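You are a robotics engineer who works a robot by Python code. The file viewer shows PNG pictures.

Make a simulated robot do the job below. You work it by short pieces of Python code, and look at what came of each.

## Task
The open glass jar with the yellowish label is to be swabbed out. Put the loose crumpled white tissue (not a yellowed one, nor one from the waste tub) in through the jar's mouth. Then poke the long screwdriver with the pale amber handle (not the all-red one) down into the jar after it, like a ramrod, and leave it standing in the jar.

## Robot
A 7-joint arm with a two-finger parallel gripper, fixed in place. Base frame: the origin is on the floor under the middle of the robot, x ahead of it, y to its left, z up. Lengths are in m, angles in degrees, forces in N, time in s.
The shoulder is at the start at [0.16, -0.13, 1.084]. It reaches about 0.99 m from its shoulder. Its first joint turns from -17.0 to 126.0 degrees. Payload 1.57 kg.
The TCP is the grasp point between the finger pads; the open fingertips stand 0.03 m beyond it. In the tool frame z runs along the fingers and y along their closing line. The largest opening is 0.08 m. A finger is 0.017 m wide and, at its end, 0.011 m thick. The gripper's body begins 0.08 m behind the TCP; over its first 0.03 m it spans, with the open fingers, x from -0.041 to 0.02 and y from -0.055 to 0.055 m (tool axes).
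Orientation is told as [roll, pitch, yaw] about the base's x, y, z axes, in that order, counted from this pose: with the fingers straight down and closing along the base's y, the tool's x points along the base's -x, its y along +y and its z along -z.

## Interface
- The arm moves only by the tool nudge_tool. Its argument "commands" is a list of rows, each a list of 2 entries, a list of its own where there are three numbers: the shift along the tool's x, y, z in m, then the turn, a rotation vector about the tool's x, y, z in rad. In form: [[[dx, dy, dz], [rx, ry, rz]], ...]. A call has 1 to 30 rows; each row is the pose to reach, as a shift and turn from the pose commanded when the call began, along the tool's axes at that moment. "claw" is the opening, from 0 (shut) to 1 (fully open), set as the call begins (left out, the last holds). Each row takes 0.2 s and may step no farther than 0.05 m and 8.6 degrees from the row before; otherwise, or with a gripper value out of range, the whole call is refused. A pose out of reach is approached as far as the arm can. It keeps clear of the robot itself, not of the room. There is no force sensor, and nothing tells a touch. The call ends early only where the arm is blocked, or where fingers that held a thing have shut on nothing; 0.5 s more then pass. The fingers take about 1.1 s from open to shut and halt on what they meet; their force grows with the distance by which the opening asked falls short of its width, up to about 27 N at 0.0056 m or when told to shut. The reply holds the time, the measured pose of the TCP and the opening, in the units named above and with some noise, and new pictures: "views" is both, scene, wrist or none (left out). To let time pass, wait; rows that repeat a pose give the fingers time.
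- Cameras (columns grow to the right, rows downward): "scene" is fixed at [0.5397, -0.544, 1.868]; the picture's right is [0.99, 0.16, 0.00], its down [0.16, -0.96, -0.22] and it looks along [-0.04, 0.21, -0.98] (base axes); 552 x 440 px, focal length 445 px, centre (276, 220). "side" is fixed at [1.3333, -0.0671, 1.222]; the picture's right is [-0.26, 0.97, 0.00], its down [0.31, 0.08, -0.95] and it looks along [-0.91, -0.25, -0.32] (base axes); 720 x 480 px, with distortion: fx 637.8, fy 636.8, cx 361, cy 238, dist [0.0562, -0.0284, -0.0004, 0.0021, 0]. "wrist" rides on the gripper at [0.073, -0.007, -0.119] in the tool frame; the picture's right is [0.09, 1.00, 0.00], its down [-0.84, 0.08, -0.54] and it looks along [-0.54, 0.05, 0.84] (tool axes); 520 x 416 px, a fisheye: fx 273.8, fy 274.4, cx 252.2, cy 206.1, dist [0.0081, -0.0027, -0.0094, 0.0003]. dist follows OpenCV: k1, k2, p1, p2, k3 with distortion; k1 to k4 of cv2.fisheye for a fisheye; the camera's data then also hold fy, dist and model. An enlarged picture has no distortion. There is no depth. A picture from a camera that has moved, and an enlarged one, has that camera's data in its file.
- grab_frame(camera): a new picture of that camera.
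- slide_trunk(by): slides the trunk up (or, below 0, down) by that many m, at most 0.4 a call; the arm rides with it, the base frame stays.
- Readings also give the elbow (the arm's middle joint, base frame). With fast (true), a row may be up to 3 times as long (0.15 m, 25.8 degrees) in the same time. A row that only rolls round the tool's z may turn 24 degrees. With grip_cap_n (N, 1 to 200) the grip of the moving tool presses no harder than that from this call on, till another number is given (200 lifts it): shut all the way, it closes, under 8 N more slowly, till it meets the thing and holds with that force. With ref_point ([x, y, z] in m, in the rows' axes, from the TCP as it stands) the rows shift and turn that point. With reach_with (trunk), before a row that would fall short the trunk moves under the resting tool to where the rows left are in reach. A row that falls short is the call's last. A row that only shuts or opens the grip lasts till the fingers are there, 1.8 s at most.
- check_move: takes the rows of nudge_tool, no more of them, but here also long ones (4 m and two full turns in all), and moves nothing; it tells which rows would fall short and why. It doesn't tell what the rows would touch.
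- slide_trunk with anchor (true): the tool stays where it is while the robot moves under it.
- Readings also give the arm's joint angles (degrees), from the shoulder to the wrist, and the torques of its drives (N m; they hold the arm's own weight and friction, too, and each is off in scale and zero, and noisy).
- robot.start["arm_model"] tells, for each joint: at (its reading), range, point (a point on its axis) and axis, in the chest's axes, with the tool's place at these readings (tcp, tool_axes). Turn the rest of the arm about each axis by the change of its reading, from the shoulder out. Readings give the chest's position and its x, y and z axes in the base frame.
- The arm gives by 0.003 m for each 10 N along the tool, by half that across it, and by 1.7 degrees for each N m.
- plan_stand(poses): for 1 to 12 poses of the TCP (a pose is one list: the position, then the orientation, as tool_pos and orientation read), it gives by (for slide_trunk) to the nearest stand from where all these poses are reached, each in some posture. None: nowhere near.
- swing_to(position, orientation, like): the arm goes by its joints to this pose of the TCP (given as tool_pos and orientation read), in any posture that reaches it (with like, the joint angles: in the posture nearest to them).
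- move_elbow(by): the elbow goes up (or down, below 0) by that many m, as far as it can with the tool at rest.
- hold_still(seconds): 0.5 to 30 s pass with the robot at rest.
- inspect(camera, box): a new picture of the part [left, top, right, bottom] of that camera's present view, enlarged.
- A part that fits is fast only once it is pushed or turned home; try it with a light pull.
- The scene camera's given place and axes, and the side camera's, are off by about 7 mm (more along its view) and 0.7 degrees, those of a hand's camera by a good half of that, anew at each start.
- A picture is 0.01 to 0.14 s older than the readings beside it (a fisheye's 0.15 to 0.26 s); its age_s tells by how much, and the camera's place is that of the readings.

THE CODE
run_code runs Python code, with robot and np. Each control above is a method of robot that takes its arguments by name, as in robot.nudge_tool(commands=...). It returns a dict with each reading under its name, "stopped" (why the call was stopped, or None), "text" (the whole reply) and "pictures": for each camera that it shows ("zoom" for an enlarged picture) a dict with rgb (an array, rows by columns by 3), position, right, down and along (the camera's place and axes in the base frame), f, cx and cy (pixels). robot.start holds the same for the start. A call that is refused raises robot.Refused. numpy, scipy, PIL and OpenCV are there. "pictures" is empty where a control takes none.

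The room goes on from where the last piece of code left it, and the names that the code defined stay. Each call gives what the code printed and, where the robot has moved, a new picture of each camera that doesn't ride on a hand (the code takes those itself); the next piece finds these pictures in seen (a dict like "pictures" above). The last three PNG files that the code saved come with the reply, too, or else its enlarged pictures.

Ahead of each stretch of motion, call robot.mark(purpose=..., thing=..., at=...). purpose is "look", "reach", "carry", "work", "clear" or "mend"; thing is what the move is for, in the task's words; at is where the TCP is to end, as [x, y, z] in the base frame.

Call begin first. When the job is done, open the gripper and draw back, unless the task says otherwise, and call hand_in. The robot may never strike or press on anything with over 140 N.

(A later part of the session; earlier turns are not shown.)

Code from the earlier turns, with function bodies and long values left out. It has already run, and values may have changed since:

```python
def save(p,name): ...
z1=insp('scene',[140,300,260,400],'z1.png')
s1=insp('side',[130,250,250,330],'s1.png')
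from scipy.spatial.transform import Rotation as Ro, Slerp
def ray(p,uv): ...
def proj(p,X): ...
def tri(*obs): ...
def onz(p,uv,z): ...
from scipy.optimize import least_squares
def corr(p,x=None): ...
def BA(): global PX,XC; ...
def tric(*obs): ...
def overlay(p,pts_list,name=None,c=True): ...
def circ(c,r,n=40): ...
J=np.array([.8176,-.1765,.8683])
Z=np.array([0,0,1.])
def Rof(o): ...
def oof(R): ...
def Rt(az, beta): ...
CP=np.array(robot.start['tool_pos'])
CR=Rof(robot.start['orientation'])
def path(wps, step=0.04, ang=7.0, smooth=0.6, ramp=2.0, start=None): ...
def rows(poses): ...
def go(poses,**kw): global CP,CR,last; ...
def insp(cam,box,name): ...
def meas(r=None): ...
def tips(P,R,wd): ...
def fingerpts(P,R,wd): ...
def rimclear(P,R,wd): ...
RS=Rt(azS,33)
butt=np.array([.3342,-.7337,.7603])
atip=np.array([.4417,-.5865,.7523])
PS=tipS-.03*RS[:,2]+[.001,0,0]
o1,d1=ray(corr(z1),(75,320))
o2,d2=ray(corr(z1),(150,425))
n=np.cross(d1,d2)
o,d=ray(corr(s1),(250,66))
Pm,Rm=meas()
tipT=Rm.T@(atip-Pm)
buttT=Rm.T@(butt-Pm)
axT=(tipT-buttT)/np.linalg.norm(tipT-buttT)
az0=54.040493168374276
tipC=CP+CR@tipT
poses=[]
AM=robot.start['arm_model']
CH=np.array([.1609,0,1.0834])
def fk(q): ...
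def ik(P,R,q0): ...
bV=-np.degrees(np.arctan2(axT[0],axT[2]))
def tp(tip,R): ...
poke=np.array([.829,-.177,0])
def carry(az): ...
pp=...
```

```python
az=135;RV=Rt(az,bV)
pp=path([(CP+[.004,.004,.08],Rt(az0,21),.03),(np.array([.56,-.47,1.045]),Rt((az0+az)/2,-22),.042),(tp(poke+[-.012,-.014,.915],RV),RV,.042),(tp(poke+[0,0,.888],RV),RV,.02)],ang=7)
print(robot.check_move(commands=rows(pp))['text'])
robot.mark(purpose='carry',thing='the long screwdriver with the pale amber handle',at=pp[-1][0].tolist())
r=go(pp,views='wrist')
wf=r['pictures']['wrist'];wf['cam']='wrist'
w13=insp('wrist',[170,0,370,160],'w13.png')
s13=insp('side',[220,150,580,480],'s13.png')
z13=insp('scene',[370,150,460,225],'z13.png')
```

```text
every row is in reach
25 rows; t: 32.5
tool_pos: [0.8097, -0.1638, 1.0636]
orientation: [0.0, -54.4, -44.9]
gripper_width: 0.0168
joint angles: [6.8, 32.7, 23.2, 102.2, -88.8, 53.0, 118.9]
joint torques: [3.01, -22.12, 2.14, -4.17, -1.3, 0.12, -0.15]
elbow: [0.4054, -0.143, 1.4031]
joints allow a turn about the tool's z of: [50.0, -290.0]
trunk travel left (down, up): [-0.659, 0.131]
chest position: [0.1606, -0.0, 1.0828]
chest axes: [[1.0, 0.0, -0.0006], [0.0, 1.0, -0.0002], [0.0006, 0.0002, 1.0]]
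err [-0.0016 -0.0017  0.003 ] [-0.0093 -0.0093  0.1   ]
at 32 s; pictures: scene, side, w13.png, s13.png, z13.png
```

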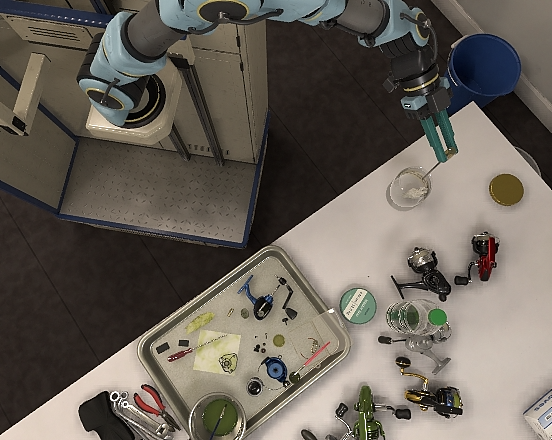

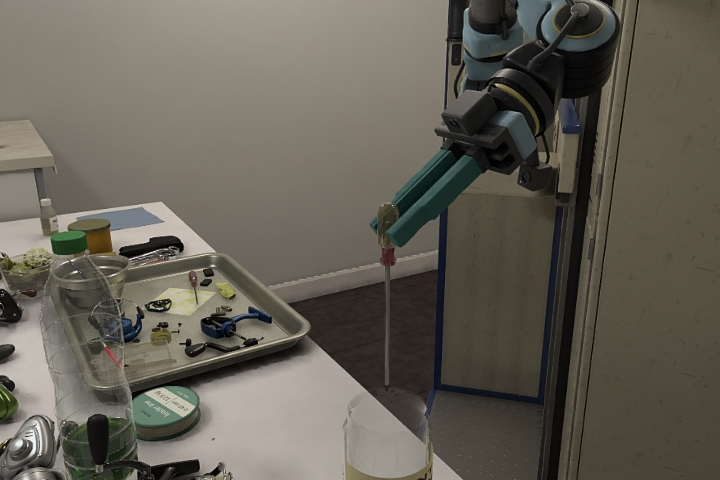

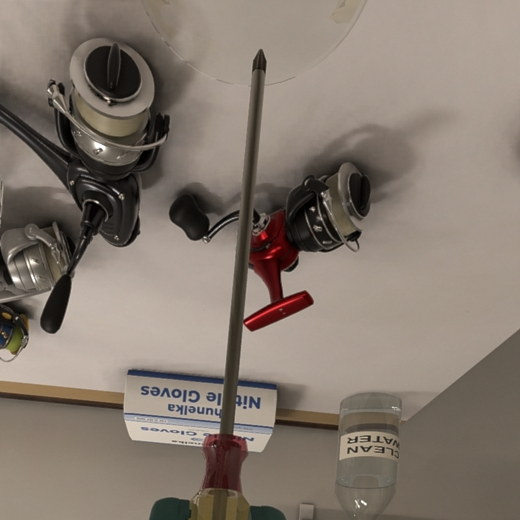

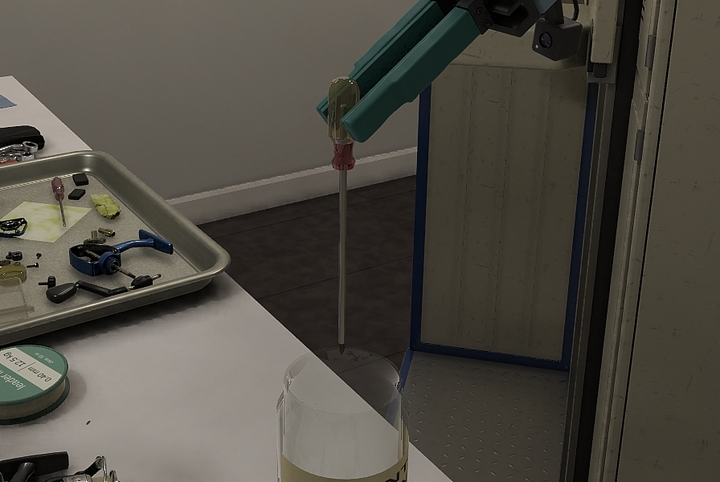

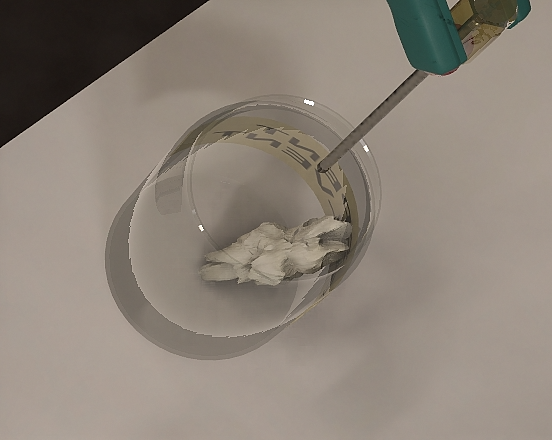

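```python
Pm,Rm=meas()
print(tric((w13,(261,49)),(s13,(342,355)),(z13,(316,172))),Pm+Rm@tipT)
P1=tp(poke+[.001,0,.808],RV)
robot.mark(purpose='work',thing='poke the amber-handled screwdriver down into the jar',at=tp(poke+[0,0,.76],RV).tolist())
r=go(path([(P1,RV,.02)]),views='wrist')
w14=insp('wrist',[190,0,340,130],'w13.png')
z14=insp('scene',[370,150,460,225],'z13.png')
```

```text
(array([ 0.8239, -0.1759,  0.8908]), [0.001, 0.0006, 0.001]) [ 0.8274 -0.1787  0.891 ]
7 rows; t: 34.2
tool_pos: [0.8096, -0.1647, 0.9804]
orientation: [0.1, -54.4, -44.9]
gripper_width: 0.0169
joint angles: [5.3, 40.4, 21.2, 104.3, -98.2, 53.2, 130.8]
joint torques: [1.86, -23.36, 2.82, -4.24, -0.94, 0.44, -0.23]
elbow: [0.4481, -0.1405, 1.367]
joints allow a turn about the tool's z of: [40.0, -300.0]
trunk travel left (down, up): [-0.659, 0.131]
chest position: [0.1606, -0.0, 1.0826]
chest axes: [[1.0, 0.0, -0.0006], [0.0, 1.0, -0.0002], [0.0006, 0.0002, 1.0]]
err [-0.0027 -0.0026 -0.0002] [ 0.0319 -0.0504  0.1813]
at 34 s; pictures: scene, side, w13.png, z13.png
```

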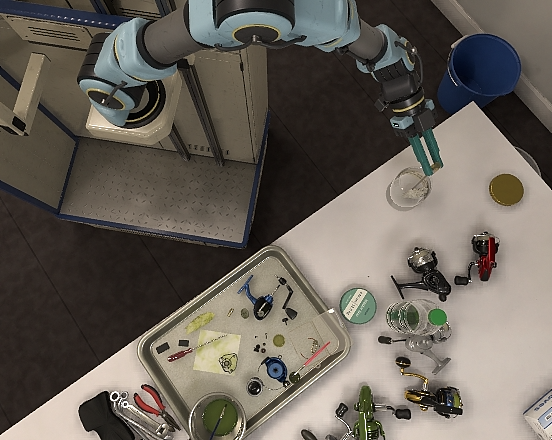

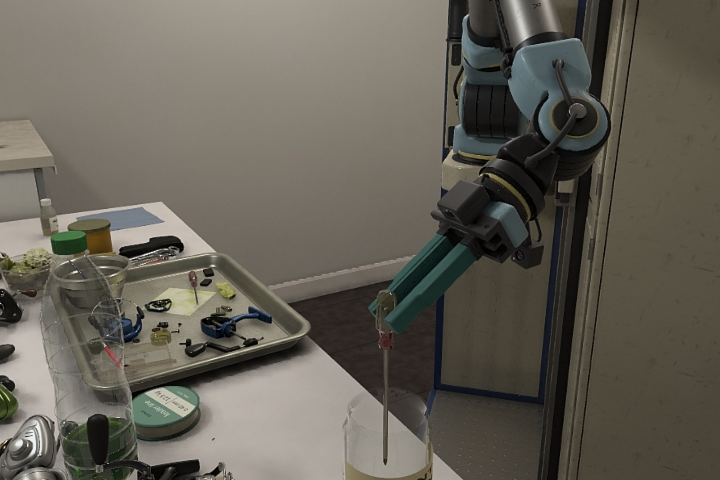

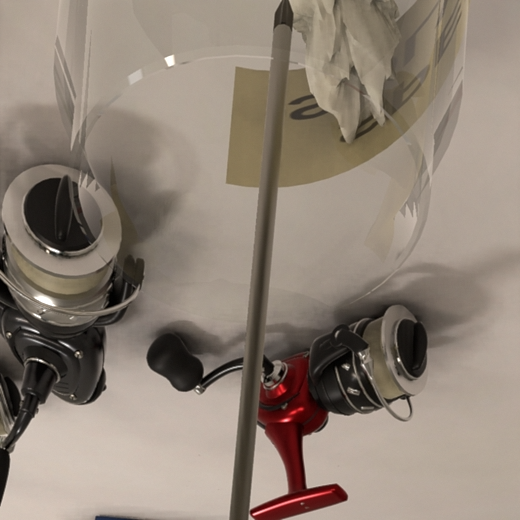

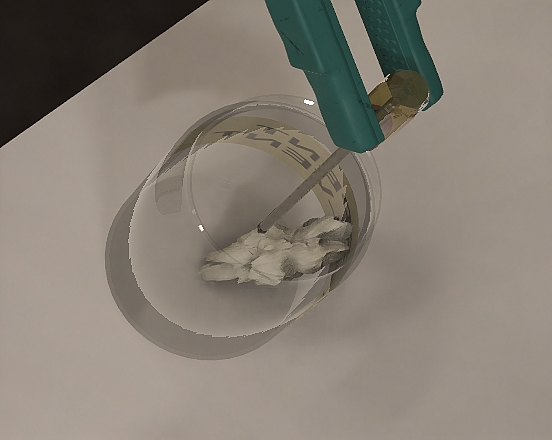

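```python
w15=insp('wrist',[215,0,315,80],'w15.png')
print({k:v for k,v in w15.items() if k in('f','cx','cy')})
z15=insp('scene',[385,168,440,212],'z15.png')
s15=insp('side',[330,380,460,480],'s15.png')
```

```text
{'f': 1127.6, 'cx': 191.3, 'cy': 1076.1}
at 34 s; pictures: w15.png, z15.png, s15.png
```

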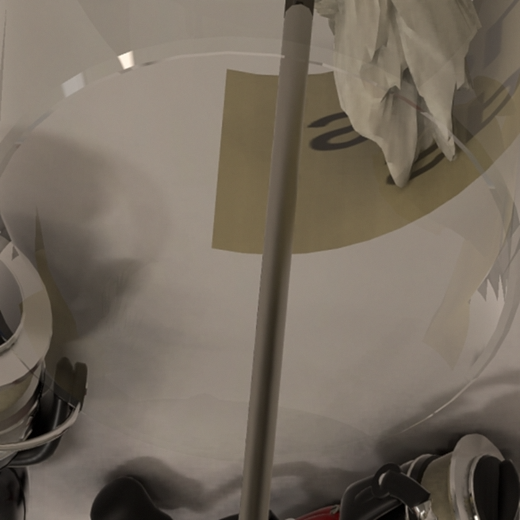

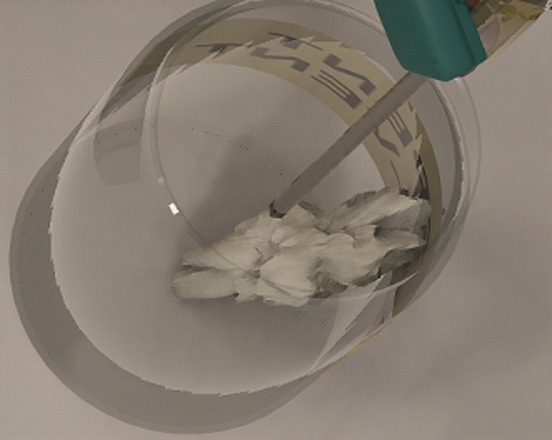

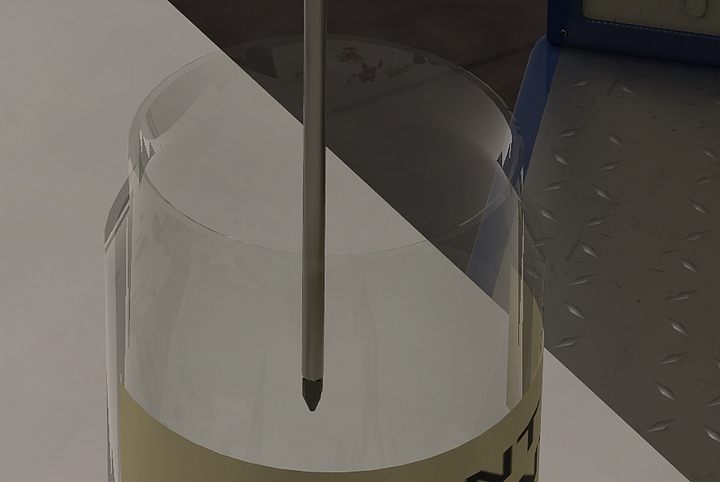

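```python
w16=insp('wrist',[150,0,380,100],'w16.png')
print({k:v for k,v in w16.items() if k in('f','cx','cy')})
tn=tric((z15,(268,213)),(s15,(312,412)));print('tip',tn,meas()[0]+meas()[1]@tipT)
print('C',tric((w15,(402,187)),(z15,(421,241))),'B',tric((w15,(451,160)),(z15,(428,205))))
for z in(.752,.757,.762):print('A',onz(corr(z15),(174,287),z),onz(corr(z15),(181,264),z))
print('mid',[onz(corr(z15),(275,255),z) for z in(.775,.785,.795)])
save(robot.grab_frame(camera='wrist')['pictures']['wrist'],'wf.png')
```

```text
{'f': 456.8, 'cx': 225.7, 'cy': 589.4}
tip (array([ 0.8242, -0.176 ,  0.8097]), [0.0003, 0.0003]) [ 0.8275 -0.1795  0.8078]
C (array([ 0.8592, -0.18  ,  0.8205]), [0.0006, 0.0006]) B (array([ 0.8599, -0.1707,  0.8203]), [0.0004, 0.0004])
A [ 0.8174 -0.1794  0.752 ] [ 0.8186 -0.173   0.752 ]
A [ 0.8162 -0.1811  0.757 ] [ 0.8173 -0.1746  0.757 ]
A [ 0.8149 -0.1827  0.762 ] [ 0.8161 -0.1763  0.762 ]
mid [array([ 0.8362, -0.1743,  0.775 ]), array([ 0.8335, -0.1777,  0.785 ]), array([ 0.8308, -0.1811,  0.795 ])]
at 34 s; pictures: w16.png, wf.png
```

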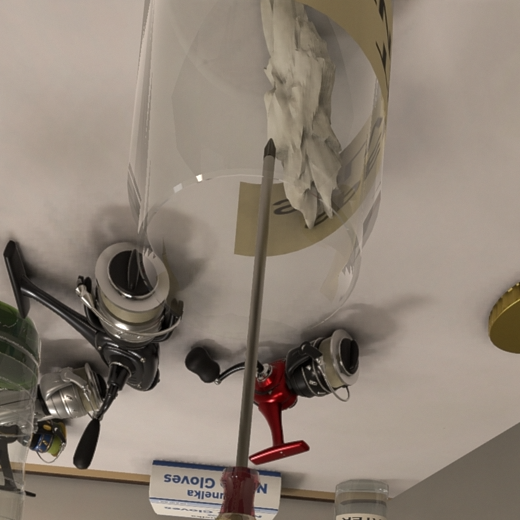

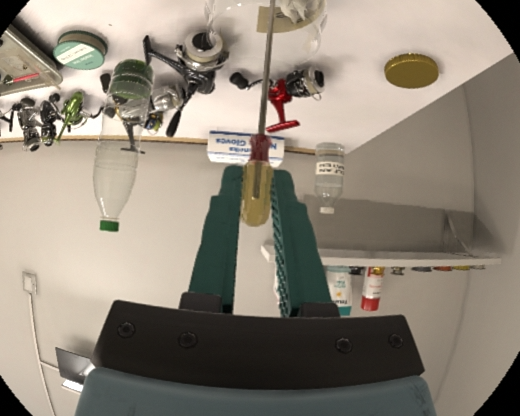

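```python
off=tn[0]-(CP+CR@tipT);print(off)
def tpc(tip,R): return tp(np.array(tip)-off,R)
P2=tpc([.834,-.176,.768],RV)
robot.mark(purpose='work',thing='poke the amber-handled screwdriver down into the jar',at=P2.tolist())
r=go(path([(tpc([.834,-.176,.796],RV),RV,.012),(P2,RV,.008)]),views='none')
w17=insp('wrist',[150,0,380,100],'w16.png')
z17=insp('scene',[370,150,460,225],'z13.png')
s17=insp('side',[290,310,500,480],'s15.png')
```

```text
[-0.0058  0.001   0.0017]
8 rows; t: 35.9
tool_pos: [0.8212, -0.1611, 0.9387]
orientation: [0.0, -54.4, -44.9]
gripper_width: 0.0168
joint angles: [4.0, 45.9, 19.7, 102.0, -101.7, 53.5, 134.7]
joint torques: [2.19, -24.55, 3.18, -3.45, -1.11, 0.43, -0.11]
elbow: [0.474, -0.1407, 1.3396]
joints allow a turn about the tool's z of: [40.0, -310.0]
trunk travel left (down, up): [-0.659, 0.131]
chest position: [0.1607, -0.0, 1.0826]
chest axes: [[1.0, 0.0, -0.0007], [0.0, 1.0, -0.0002], [0.0007, 0.0002, 1.0]]
err [-0.0009  0.001  -0.0002] [-0.0093 -0.0093  0.1   ]
at 36 s; pictures: scene, side, w16.png, z13.png, s15.png
```

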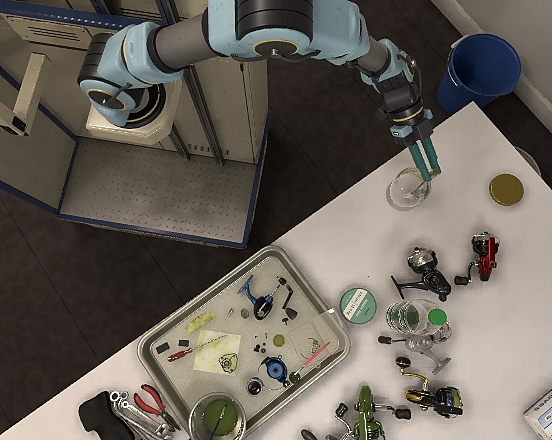

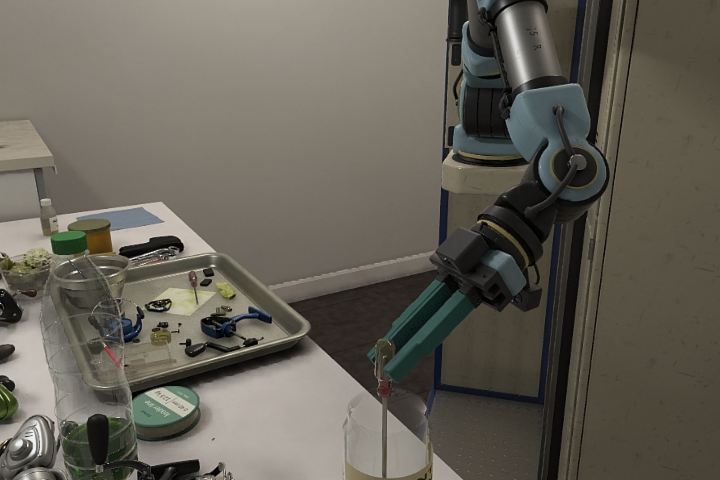

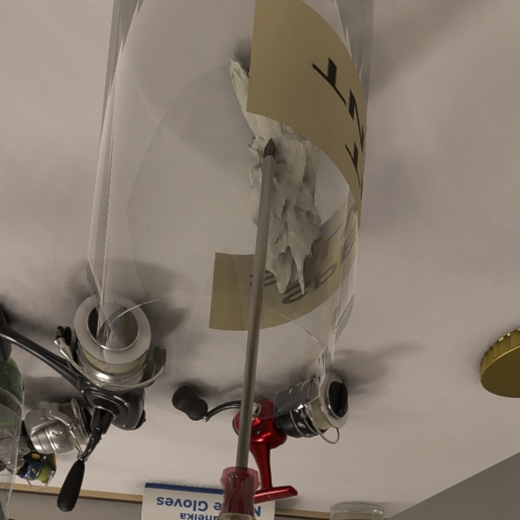

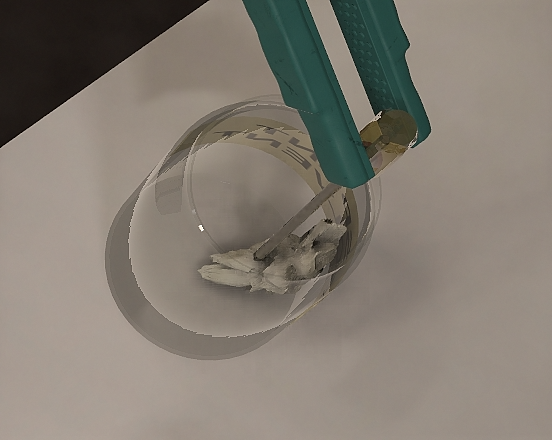

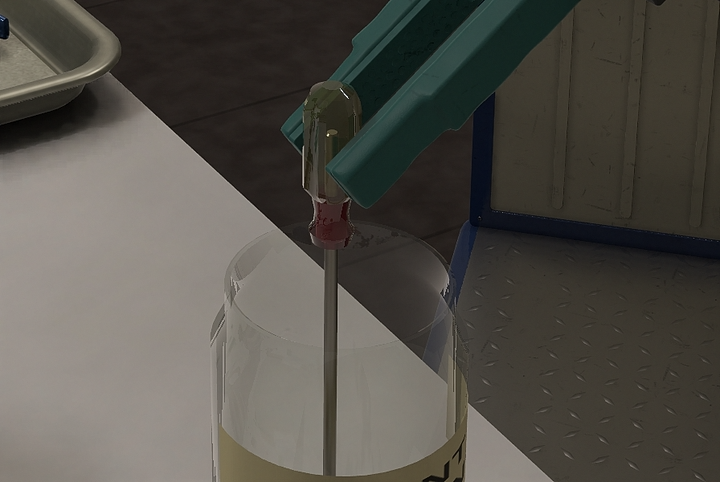

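```python
tn=tric((z17,(254,259)),(w17,(271,138)));print(tn,CP+CR@tipT+off)
print('neck',tric((s17,(331,243)),(w17,(242,470))),'butt',tric((s17,(332,88)),(z17,(398,127))))
def lean(an,azl=180):
    dl=np.array([np.cos(np.radians(azl)),np.sin(np.radians(azl)),0])
    return Ro.from_rotvec(np.cross(Z,dl)*np.radians(an)).as_matrix()@RV
tipF=np.array([.829,-.177,.759])
for azl in(180,170,160):
    poses=[(tpc([.833,-.176,.765],RV),RV),(tpc([.832,-.1765,.761],RV),RV),(tpc([.831,-.177,.759],lean(1,azl)),lean(1,azl))]
    for an,x in[(4,.830),(8,.829),(12,.829),(15.5,.829),(18,.829),(19,.829)]:
        R=lean(an,azl);poses.append((tpc([x,-.177,.759],R),R))
    print(azl,ik(*poses[-1],last['joint angles']).round(),robot.check_move(commands=rows(poses+[(tpc(tipF,lean(23,azl)),lean(23,azl))]))['text'])
    print([round(rimclear(*poses[-1],wd),4) for wd in(.017,.04)],'cam',poses[-1][0]+poses[-1][1]@[.073,-.007,-.119]-J)
```

```text
(array([ 0.8357, -0.1741,  0.7685]), [0.0005, 0.0005]) [ 0.834 -0.176  0.768]
neck (array([ 0.8354, -0.175 ,  0.8945]), [0.0001, 0.0001]) butt (array([ 0.8342, -0.176 ,  0.9494]), [0.0003, 0.0003])
180 [   4.   49.   20.  119. -127.   71.  172.] every row is in reach
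[np.float64(0.0254), np.float64(0.0266)] cam [-0.1567  0.1069  0.0222]
170 [   1.   50.   19.  117. -124.   74.  170.] every row is in reach
[np.float64(0.0255), np.float64(0.0261)] cam [-0.155   0.1159  0.0167]
160 [  -2.   51.   18.  116. -122.   75.  168.] every row is in reach
[np.float64(0.0257), np.float64(0.026)] cam [-0.152   0.1244  0.0125]
at 36 s; pictures: scene, side
```

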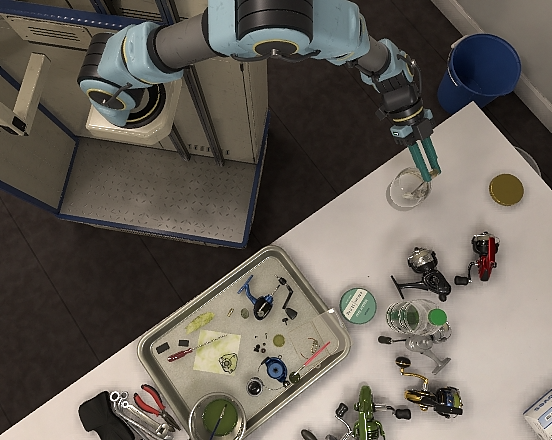

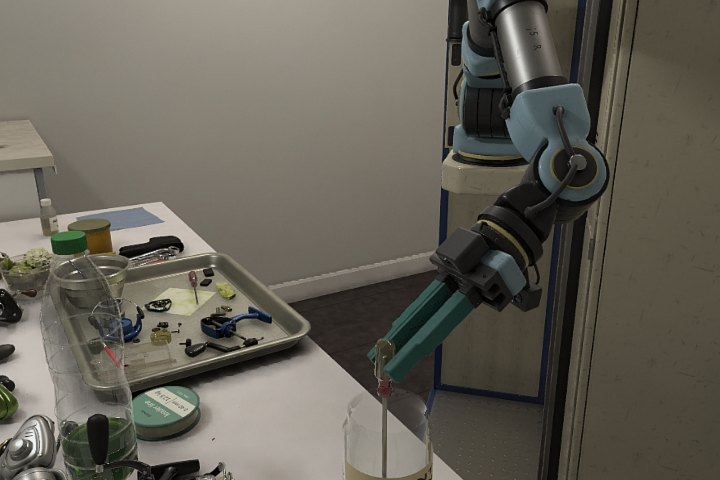

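```python
azl=172
poses=[(tpc([.8335,-.176,.765],RV),RV),(tpc([.833,-.1765,.7615],RV),RV),(tpc([.8325,-.177,.759],lean(.5,azl)),lean(.5,azl))]
for an,x in[(3,.832),(6.5,.831),(10,.831),(13.5,.831),(16.5,.831),(18.5,.831),(19.5,.831)]:
    R=lean(an,azl);poses.append((tpc([x,-.177,.759],R),R))
robot.mark(purpose='work',thing='poke the amber-handled screwdriver down into the jar',at=poses[-1][0].tolist())
r=go(poses,views='none')
w18=insp('wrist',[150,0,380,100],'w16.png')
z18=insp('scene',[370,150,460,225],'z13.png')
s18=insp('side',[290,310,500,480],'s15.png')
```

```text
10 rows; t: 38.4
tool_pos: [0.7619, -0.1557, 0.9139]
orientation: [31.4, -67.4, -72.8]
gripper_width: 0.0168
joint angles: [-0.3, 49.2, 16.6, 118.1, -124.8, 72.3, 172.8]
joint torques: [2.95, -22.65, 2.35, -2.22, -0.8, 0.59, -0.21]
elbow: [0.4875, -0.1155, 1.3206]
joints allow a turn about the tool's z of: [50.0, -350.0]
trunk travel left (down, up): [-0.659, 0.131]
chest position: [0.1606, 0.0001, 1.0826]
chest axes: [[1.0, 0.0, -0.0006], [0.0, 1.0, -0.0002], [0.0006, 0.0002, 1.0]]
err [-0.0013 -0.0004  0.0004] [-0.2044 -0.1593 -0.0625]
at 38 s; pictures: scene, side, w16.png, z13.png, s15.png
```

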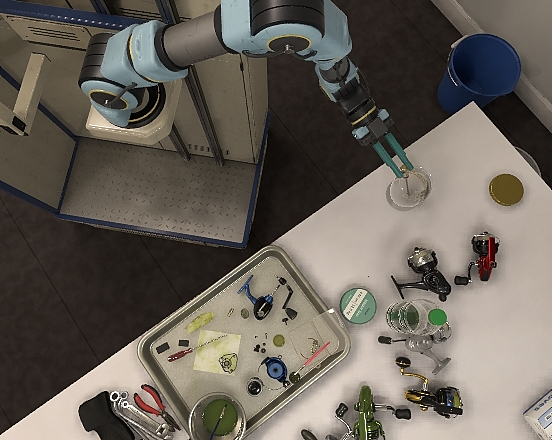

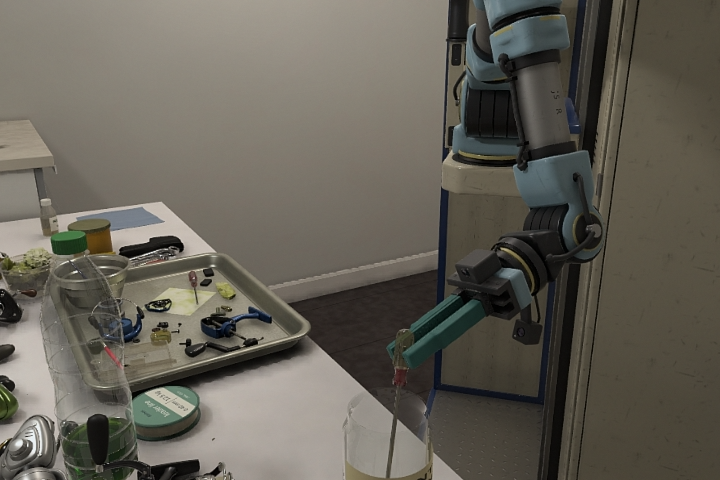

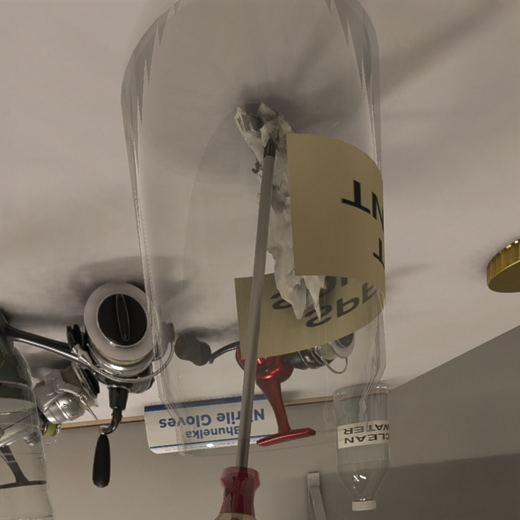

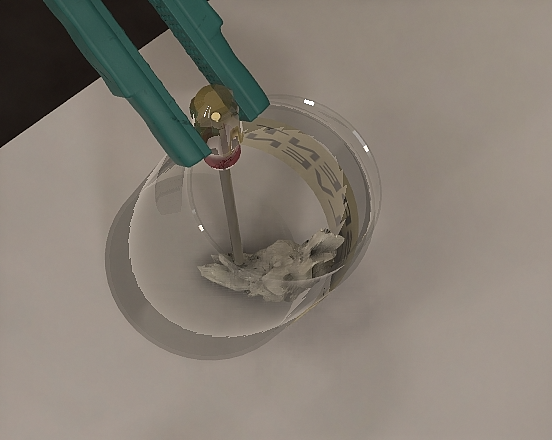

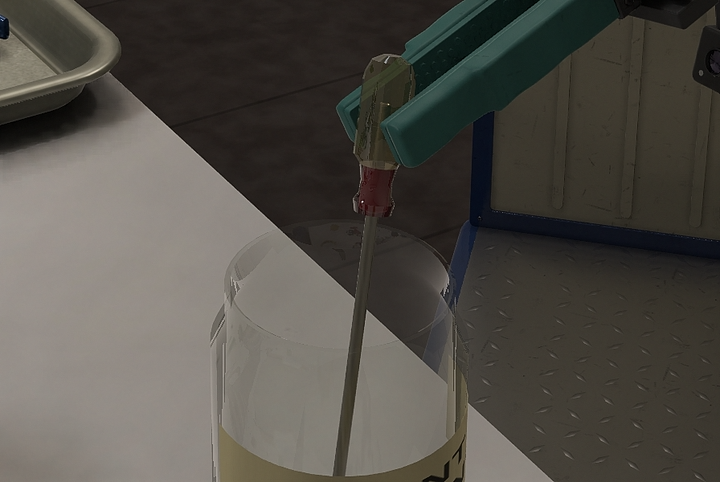

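```python
tn=tric((z18,(239,266)),(w18,(271,138)));nk=tric((s18,(373,211)),(w18,(242,470)));print(tn,nk)
ax=nk[0]-tn[0];atr=tn[0]+ax*(J[2]-tn[0][2])/ax[2];gap=.0355-.0027-np.linalg.norm((atr-J)[:2]);print(atr,gap)
dan=float(np.clip(np.degrees((gap-.0015)*.87/.109),0,3));print(dan)
poses=[(tpc([.831,-.177,.759],lean(19.5+dan*k,azl)),lean(19.5+dan*k,azl)) for k in(.55,1)]
robot.mark(purpose='carry',thing='the long screwdriver with the pale amber handle',at=poses[-1][0].tolist())
r=go(poses)
robot.mark(purpose='clear',thing='the long screwdriver with the pale amber handle',at=CP.tolist())
r=go([(CP,CR)],claw=.6)
w19=insp('wrist',[130,0,400,240],'w16.png')
z19=insp('scene',[370,150,460,225],'z13.png')
s19=insp('side',[290,310,500,480],'s15.png')
```

```text
(array([ 0.8314, -0.1756,  0.7599]), [0.0001, 0.0001]) (array([ 0.7883, -0.1705,  0.8784]), [0.0006, 0.0006])
[ 0.7919 -0.1709  0.8683] 0.006546305792708547
2.307751017683657
2 rows; t: 39.1
tool_pos: [0.7552, -0.156, 0.9114]
orientation: [37.0, -68.0, -78.0]
gripper_width: 0.0168
joint angles: [5.6, 51.9, 23.9, 119.2, -128.1, 79.7, 172.6]
joint torques: [1.74, -21.42, 2.97, -1.4, -0.8, 0.61, -0.18]
elbow: [0.5009, -0.1454, 1.3053]
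joints allow a turn about the tool's z of: [40.0, -350.0]
trunk travel left (down, up): [-0.659, 0.131]
chest position: [0.1599, -0.0003, 1.082]
chest axes: [[1.0, 0.0001, -0.0006], [-0.0001, 1.0, -0.0002], [0.0006, 0.0002, 1.0]]
err [-0.0018 -0.0016  0.0011] [ 0.0751 -0.081  -0.0828]
1 rows; t: 39.9
tool_pos: [0.7553, -0.1559, 0.9115]
orientation: [36.9, -67.9, -77.9]
gripper_width: 0.0477
joint angles: [5.5, 51.9, 23.8, 119.2, -128.1, 79.6, 172.5]
joint torques: [2.43, -22.63, 3.63, -1.46, -0.84, 0.62, -0.21]
elbow: [0.5009, -0.1454, 1.3053]
joints allow a turn about the tool's z of: [40.0, -350.0]
trunk travel left (down, up): [-0.659, 0.131]
chest position: [0.16, -0.0003, 1.082]
chest axes: [[1.0, 0.0, -0.0006], [0.0, 1.0, -0.0002], [0.0006, 0.0002, 1.0]]
err [-0.0017 -0.0015  0.0012] [ 0.165  -0.0233 -0.0756]
at 40 s; pictures: scene, side, w16.png, z13.png, s15.png
```

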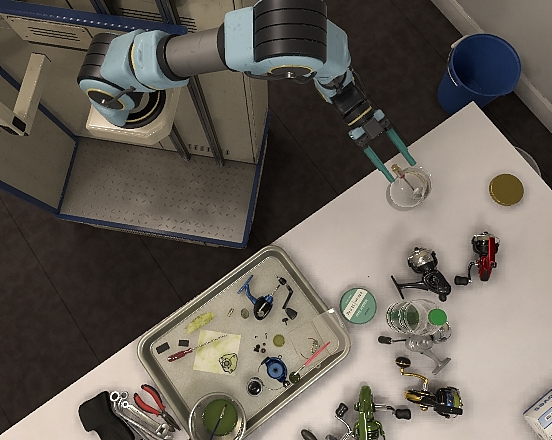

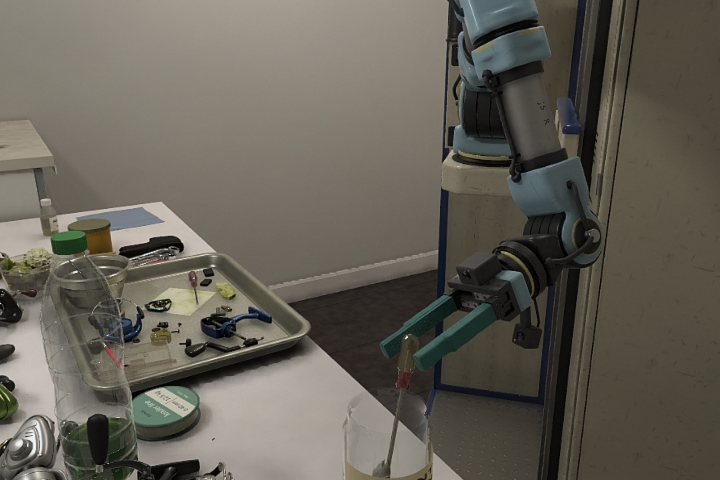

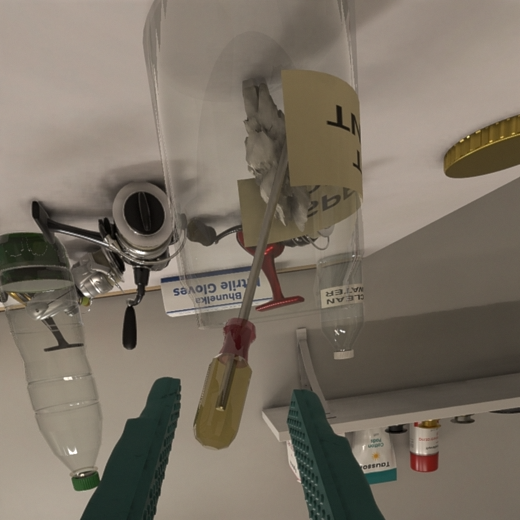

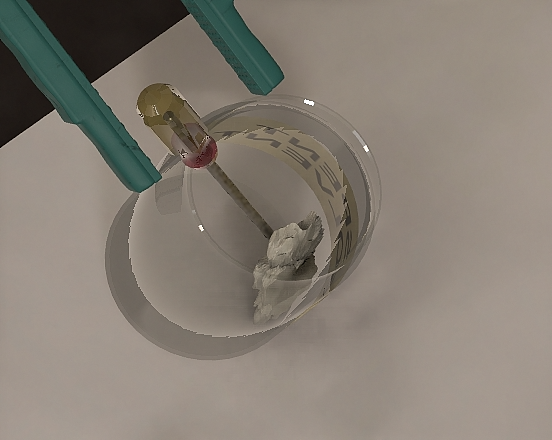

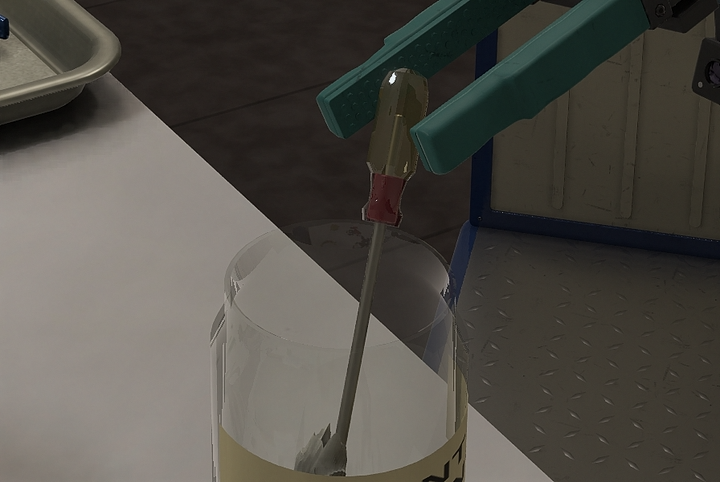

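```python
nk=tric((s19,(380,221)),(w19,(240,321)));bt=tric((s19,(404,74)),(w19,(214,446)),(z19,(157,100)));print(nk,bt)
ax=(nk[0]-bt[0]);ax/=np.linalg.norm(ax);print(np.degrees(np.arccos(-ax[2])),bt[0]+.182*ax)
def plane(p,a_,b_):
    o,d1=ray(corr(p),a_);_,d2=ray(corr(p),b_);n=np.cross(d1,d2);return o,n/np.linalg.norm(n)
pl=[plane(s19,(379,226),(342,438)),plane(w19,(243,318),(283,155)),plane(z19,(212,167),(269,233))]
ax=np.linalg.svd(np.array([n for o,n in pl]))[2][-1];ax*=-np.sign(ax[2]);print(np.degrees(np.arccos(-ax[2])),nk[0]+.1265*ax)
w20=insp('wrist',[215,20,325,110],'w16.png')
z20=insp('scene',[385,160,440,212],'z13.png')
s20=insp('side',[340,360,450,440],'s15.png')
```

```text
(array([ 0.7805, -0.1691,  0.8693]), [0.0012, 0.0012]) (array([ 0.7535, -0.167 ,  0.9148]), [0.0003, 0.0003, 0.0003])
30.74641327496669 [ 0.8463 -0.1742  0.7584]
34.839687732752296 [ 0.8526 -0.175   0.7655]
at 40 s; pictures: w16.png, z13.png, s15.png
```

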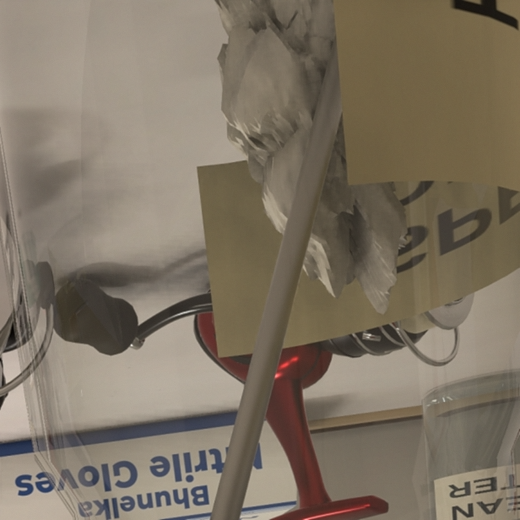

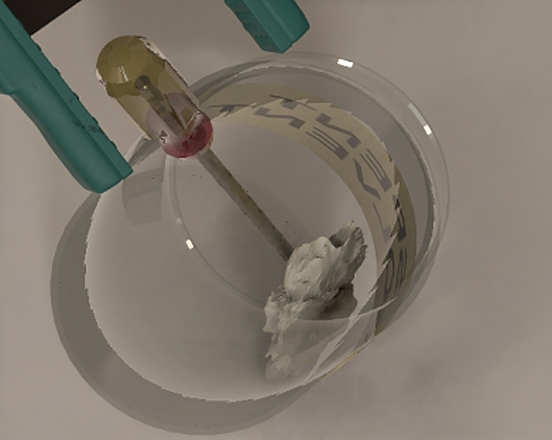

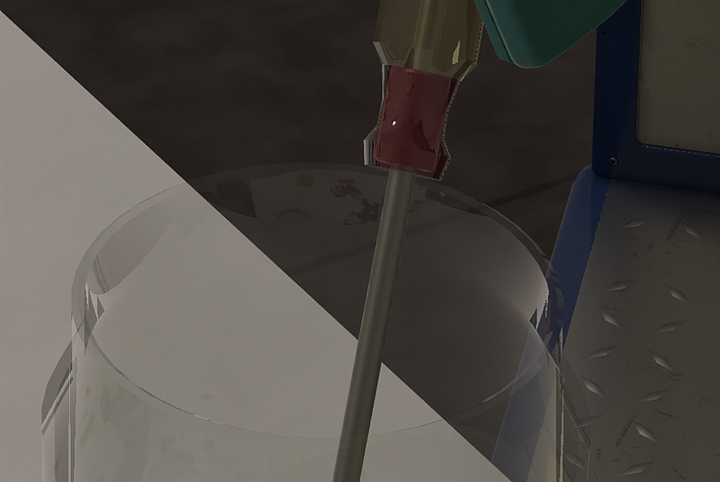

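```python
P1=CP-.06*CR[:,2]-.015*CR[:,0]
P2=P1-.05*CR[:,2]+[0,0,.07]
pp=path([(P1,CR,.02),(P2,lean(8,azl),.03)])
print(robot.check_move(commands=rows(pp))['text'])
robot.mark(purpose='clear',thing='the long screwdriver with the pale amber handle',at=P2.tolist())
r=go(pp,claw=1)
z21=insp('scene',[370,150,460,225],'z13.png')
s21=insp('side',[290,310,500,480],'s15.png')
z22=insp('scene',[140,300,260,400],'z22.png')
```

```text
every row is in reach
9 rows; t: 42.0
tool_pos: [0.6753, -0.0943, 1.029]
orientation: [9.6, -60.6, -52.9]
gripper_width: 0.0798
joint angles: [7.3, 29.3, 37.8, 127.7, -100.7, 70.0, 150.4]
joint torques: [2.13, -16.08, 2.96, -3.07, -0.93, 0.59, -0.2]
elbow: [0.3823, -0.1341, 1.4195]
joints allow a turn about the tool's z of: [20.0, -320.0]
trunk travel left (down, up): [-0.659, 0.131]
chest position: [0.1607, 0.0, 1.0837]
chest axes: [[1.0, 0.0, -0.0005], [0.0, 1.0, -0.0003], [0.0005, 0.0003, 1.0]]
err [-0.0012 -0.0003  0.0018] [-0.1846 -0.0324  0.2008]
at 42 s; pictures: scene, side, z13.png, s15.png, z22.png
```

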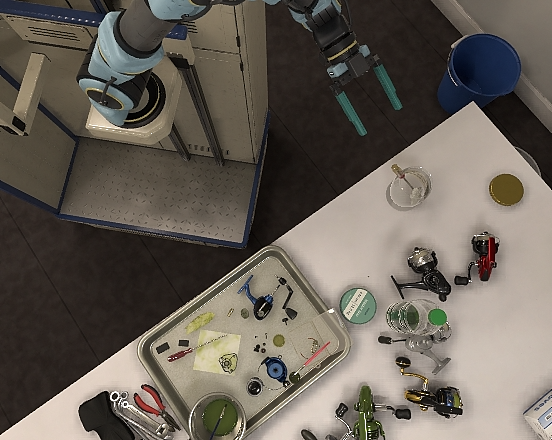

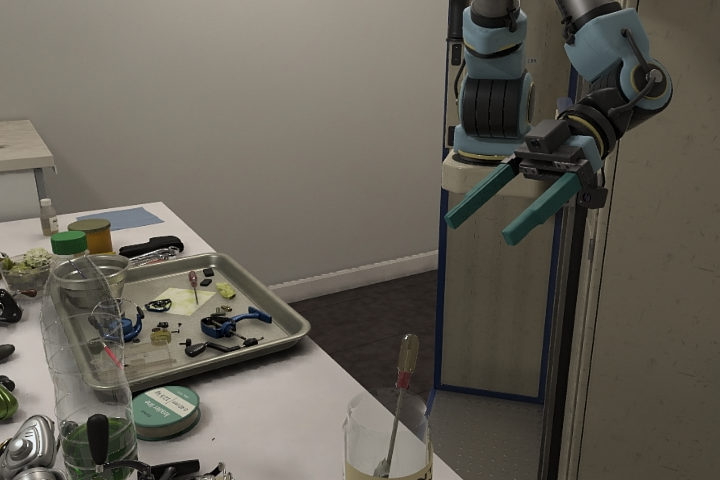

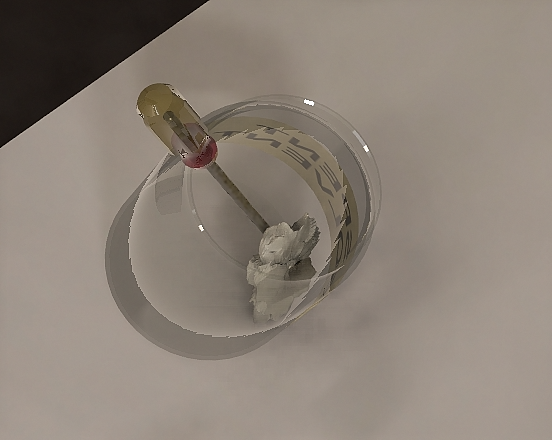

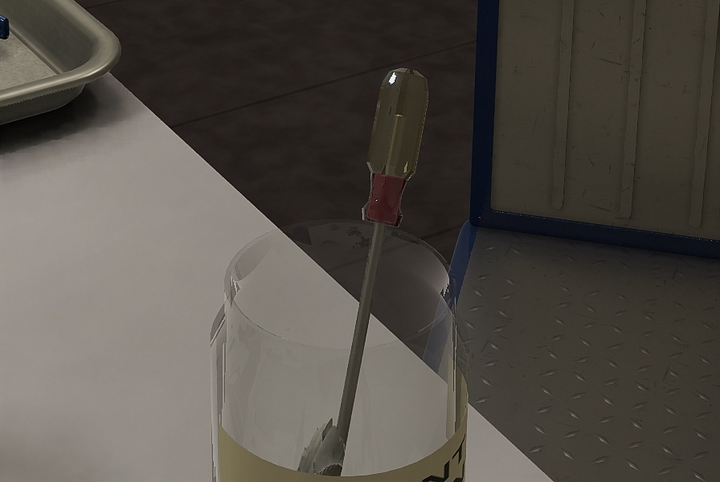

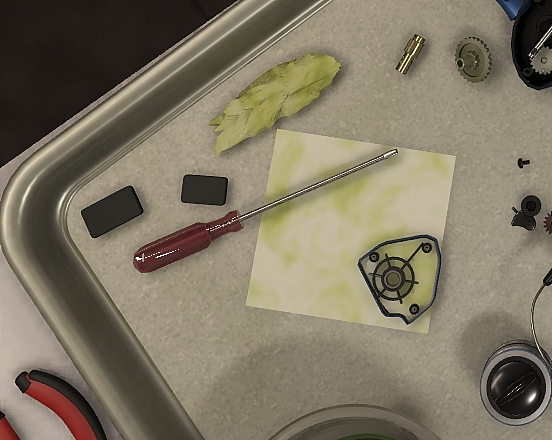

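```python
robot.hold_still(seconds=2)
z23=insp('scene',[370,150,460,225],'z13.png')
s23=insp('side',[290,310,500,480],'s15.png')
w23=insp('wrist',[180,20,340,170],'w16.png')
```

```text
at 44 s; pictures: scene, side, z13.png, s15.png, w16.png
```

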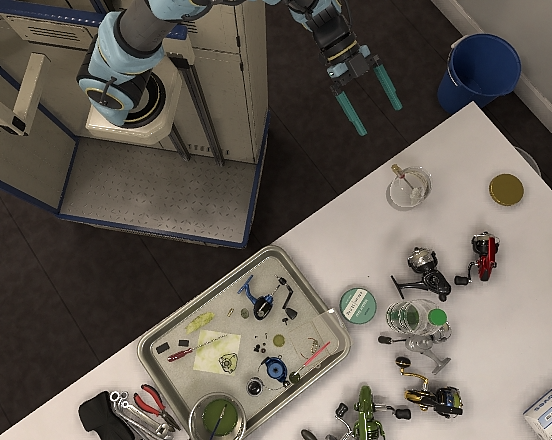

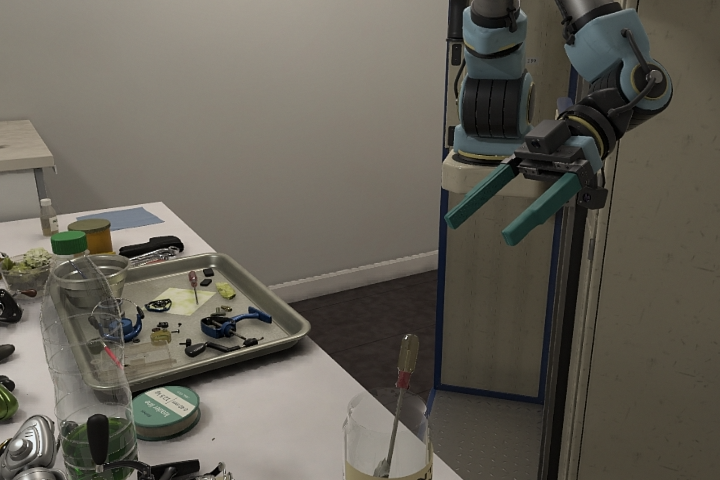

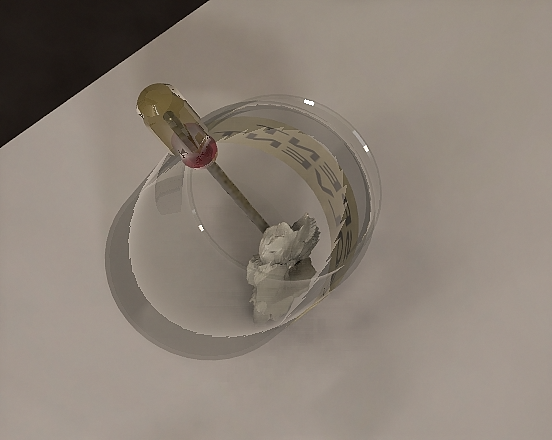

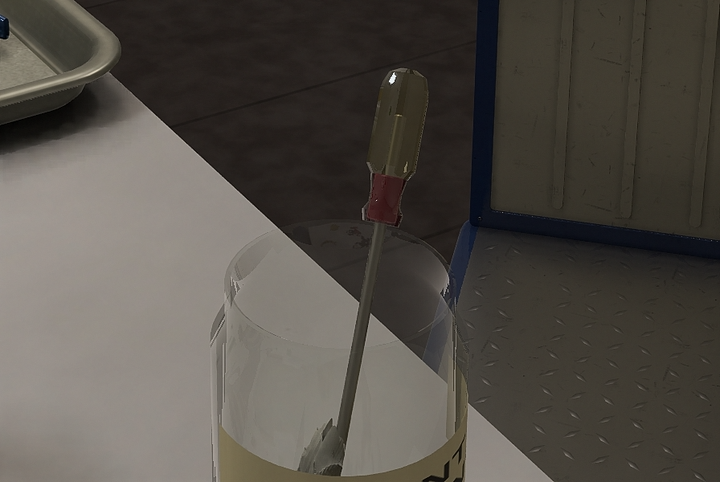

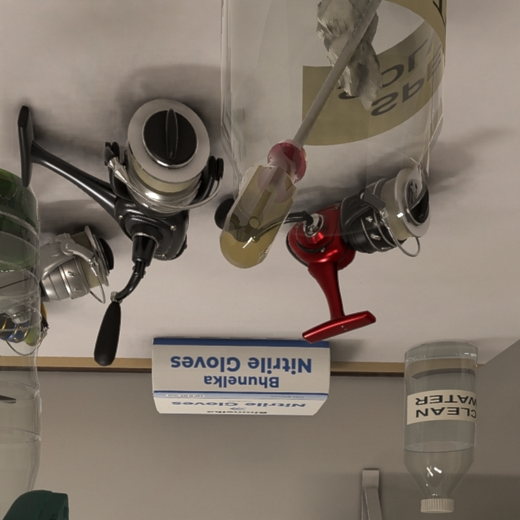

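Request:
hand_in()

```text
Handed in.
```

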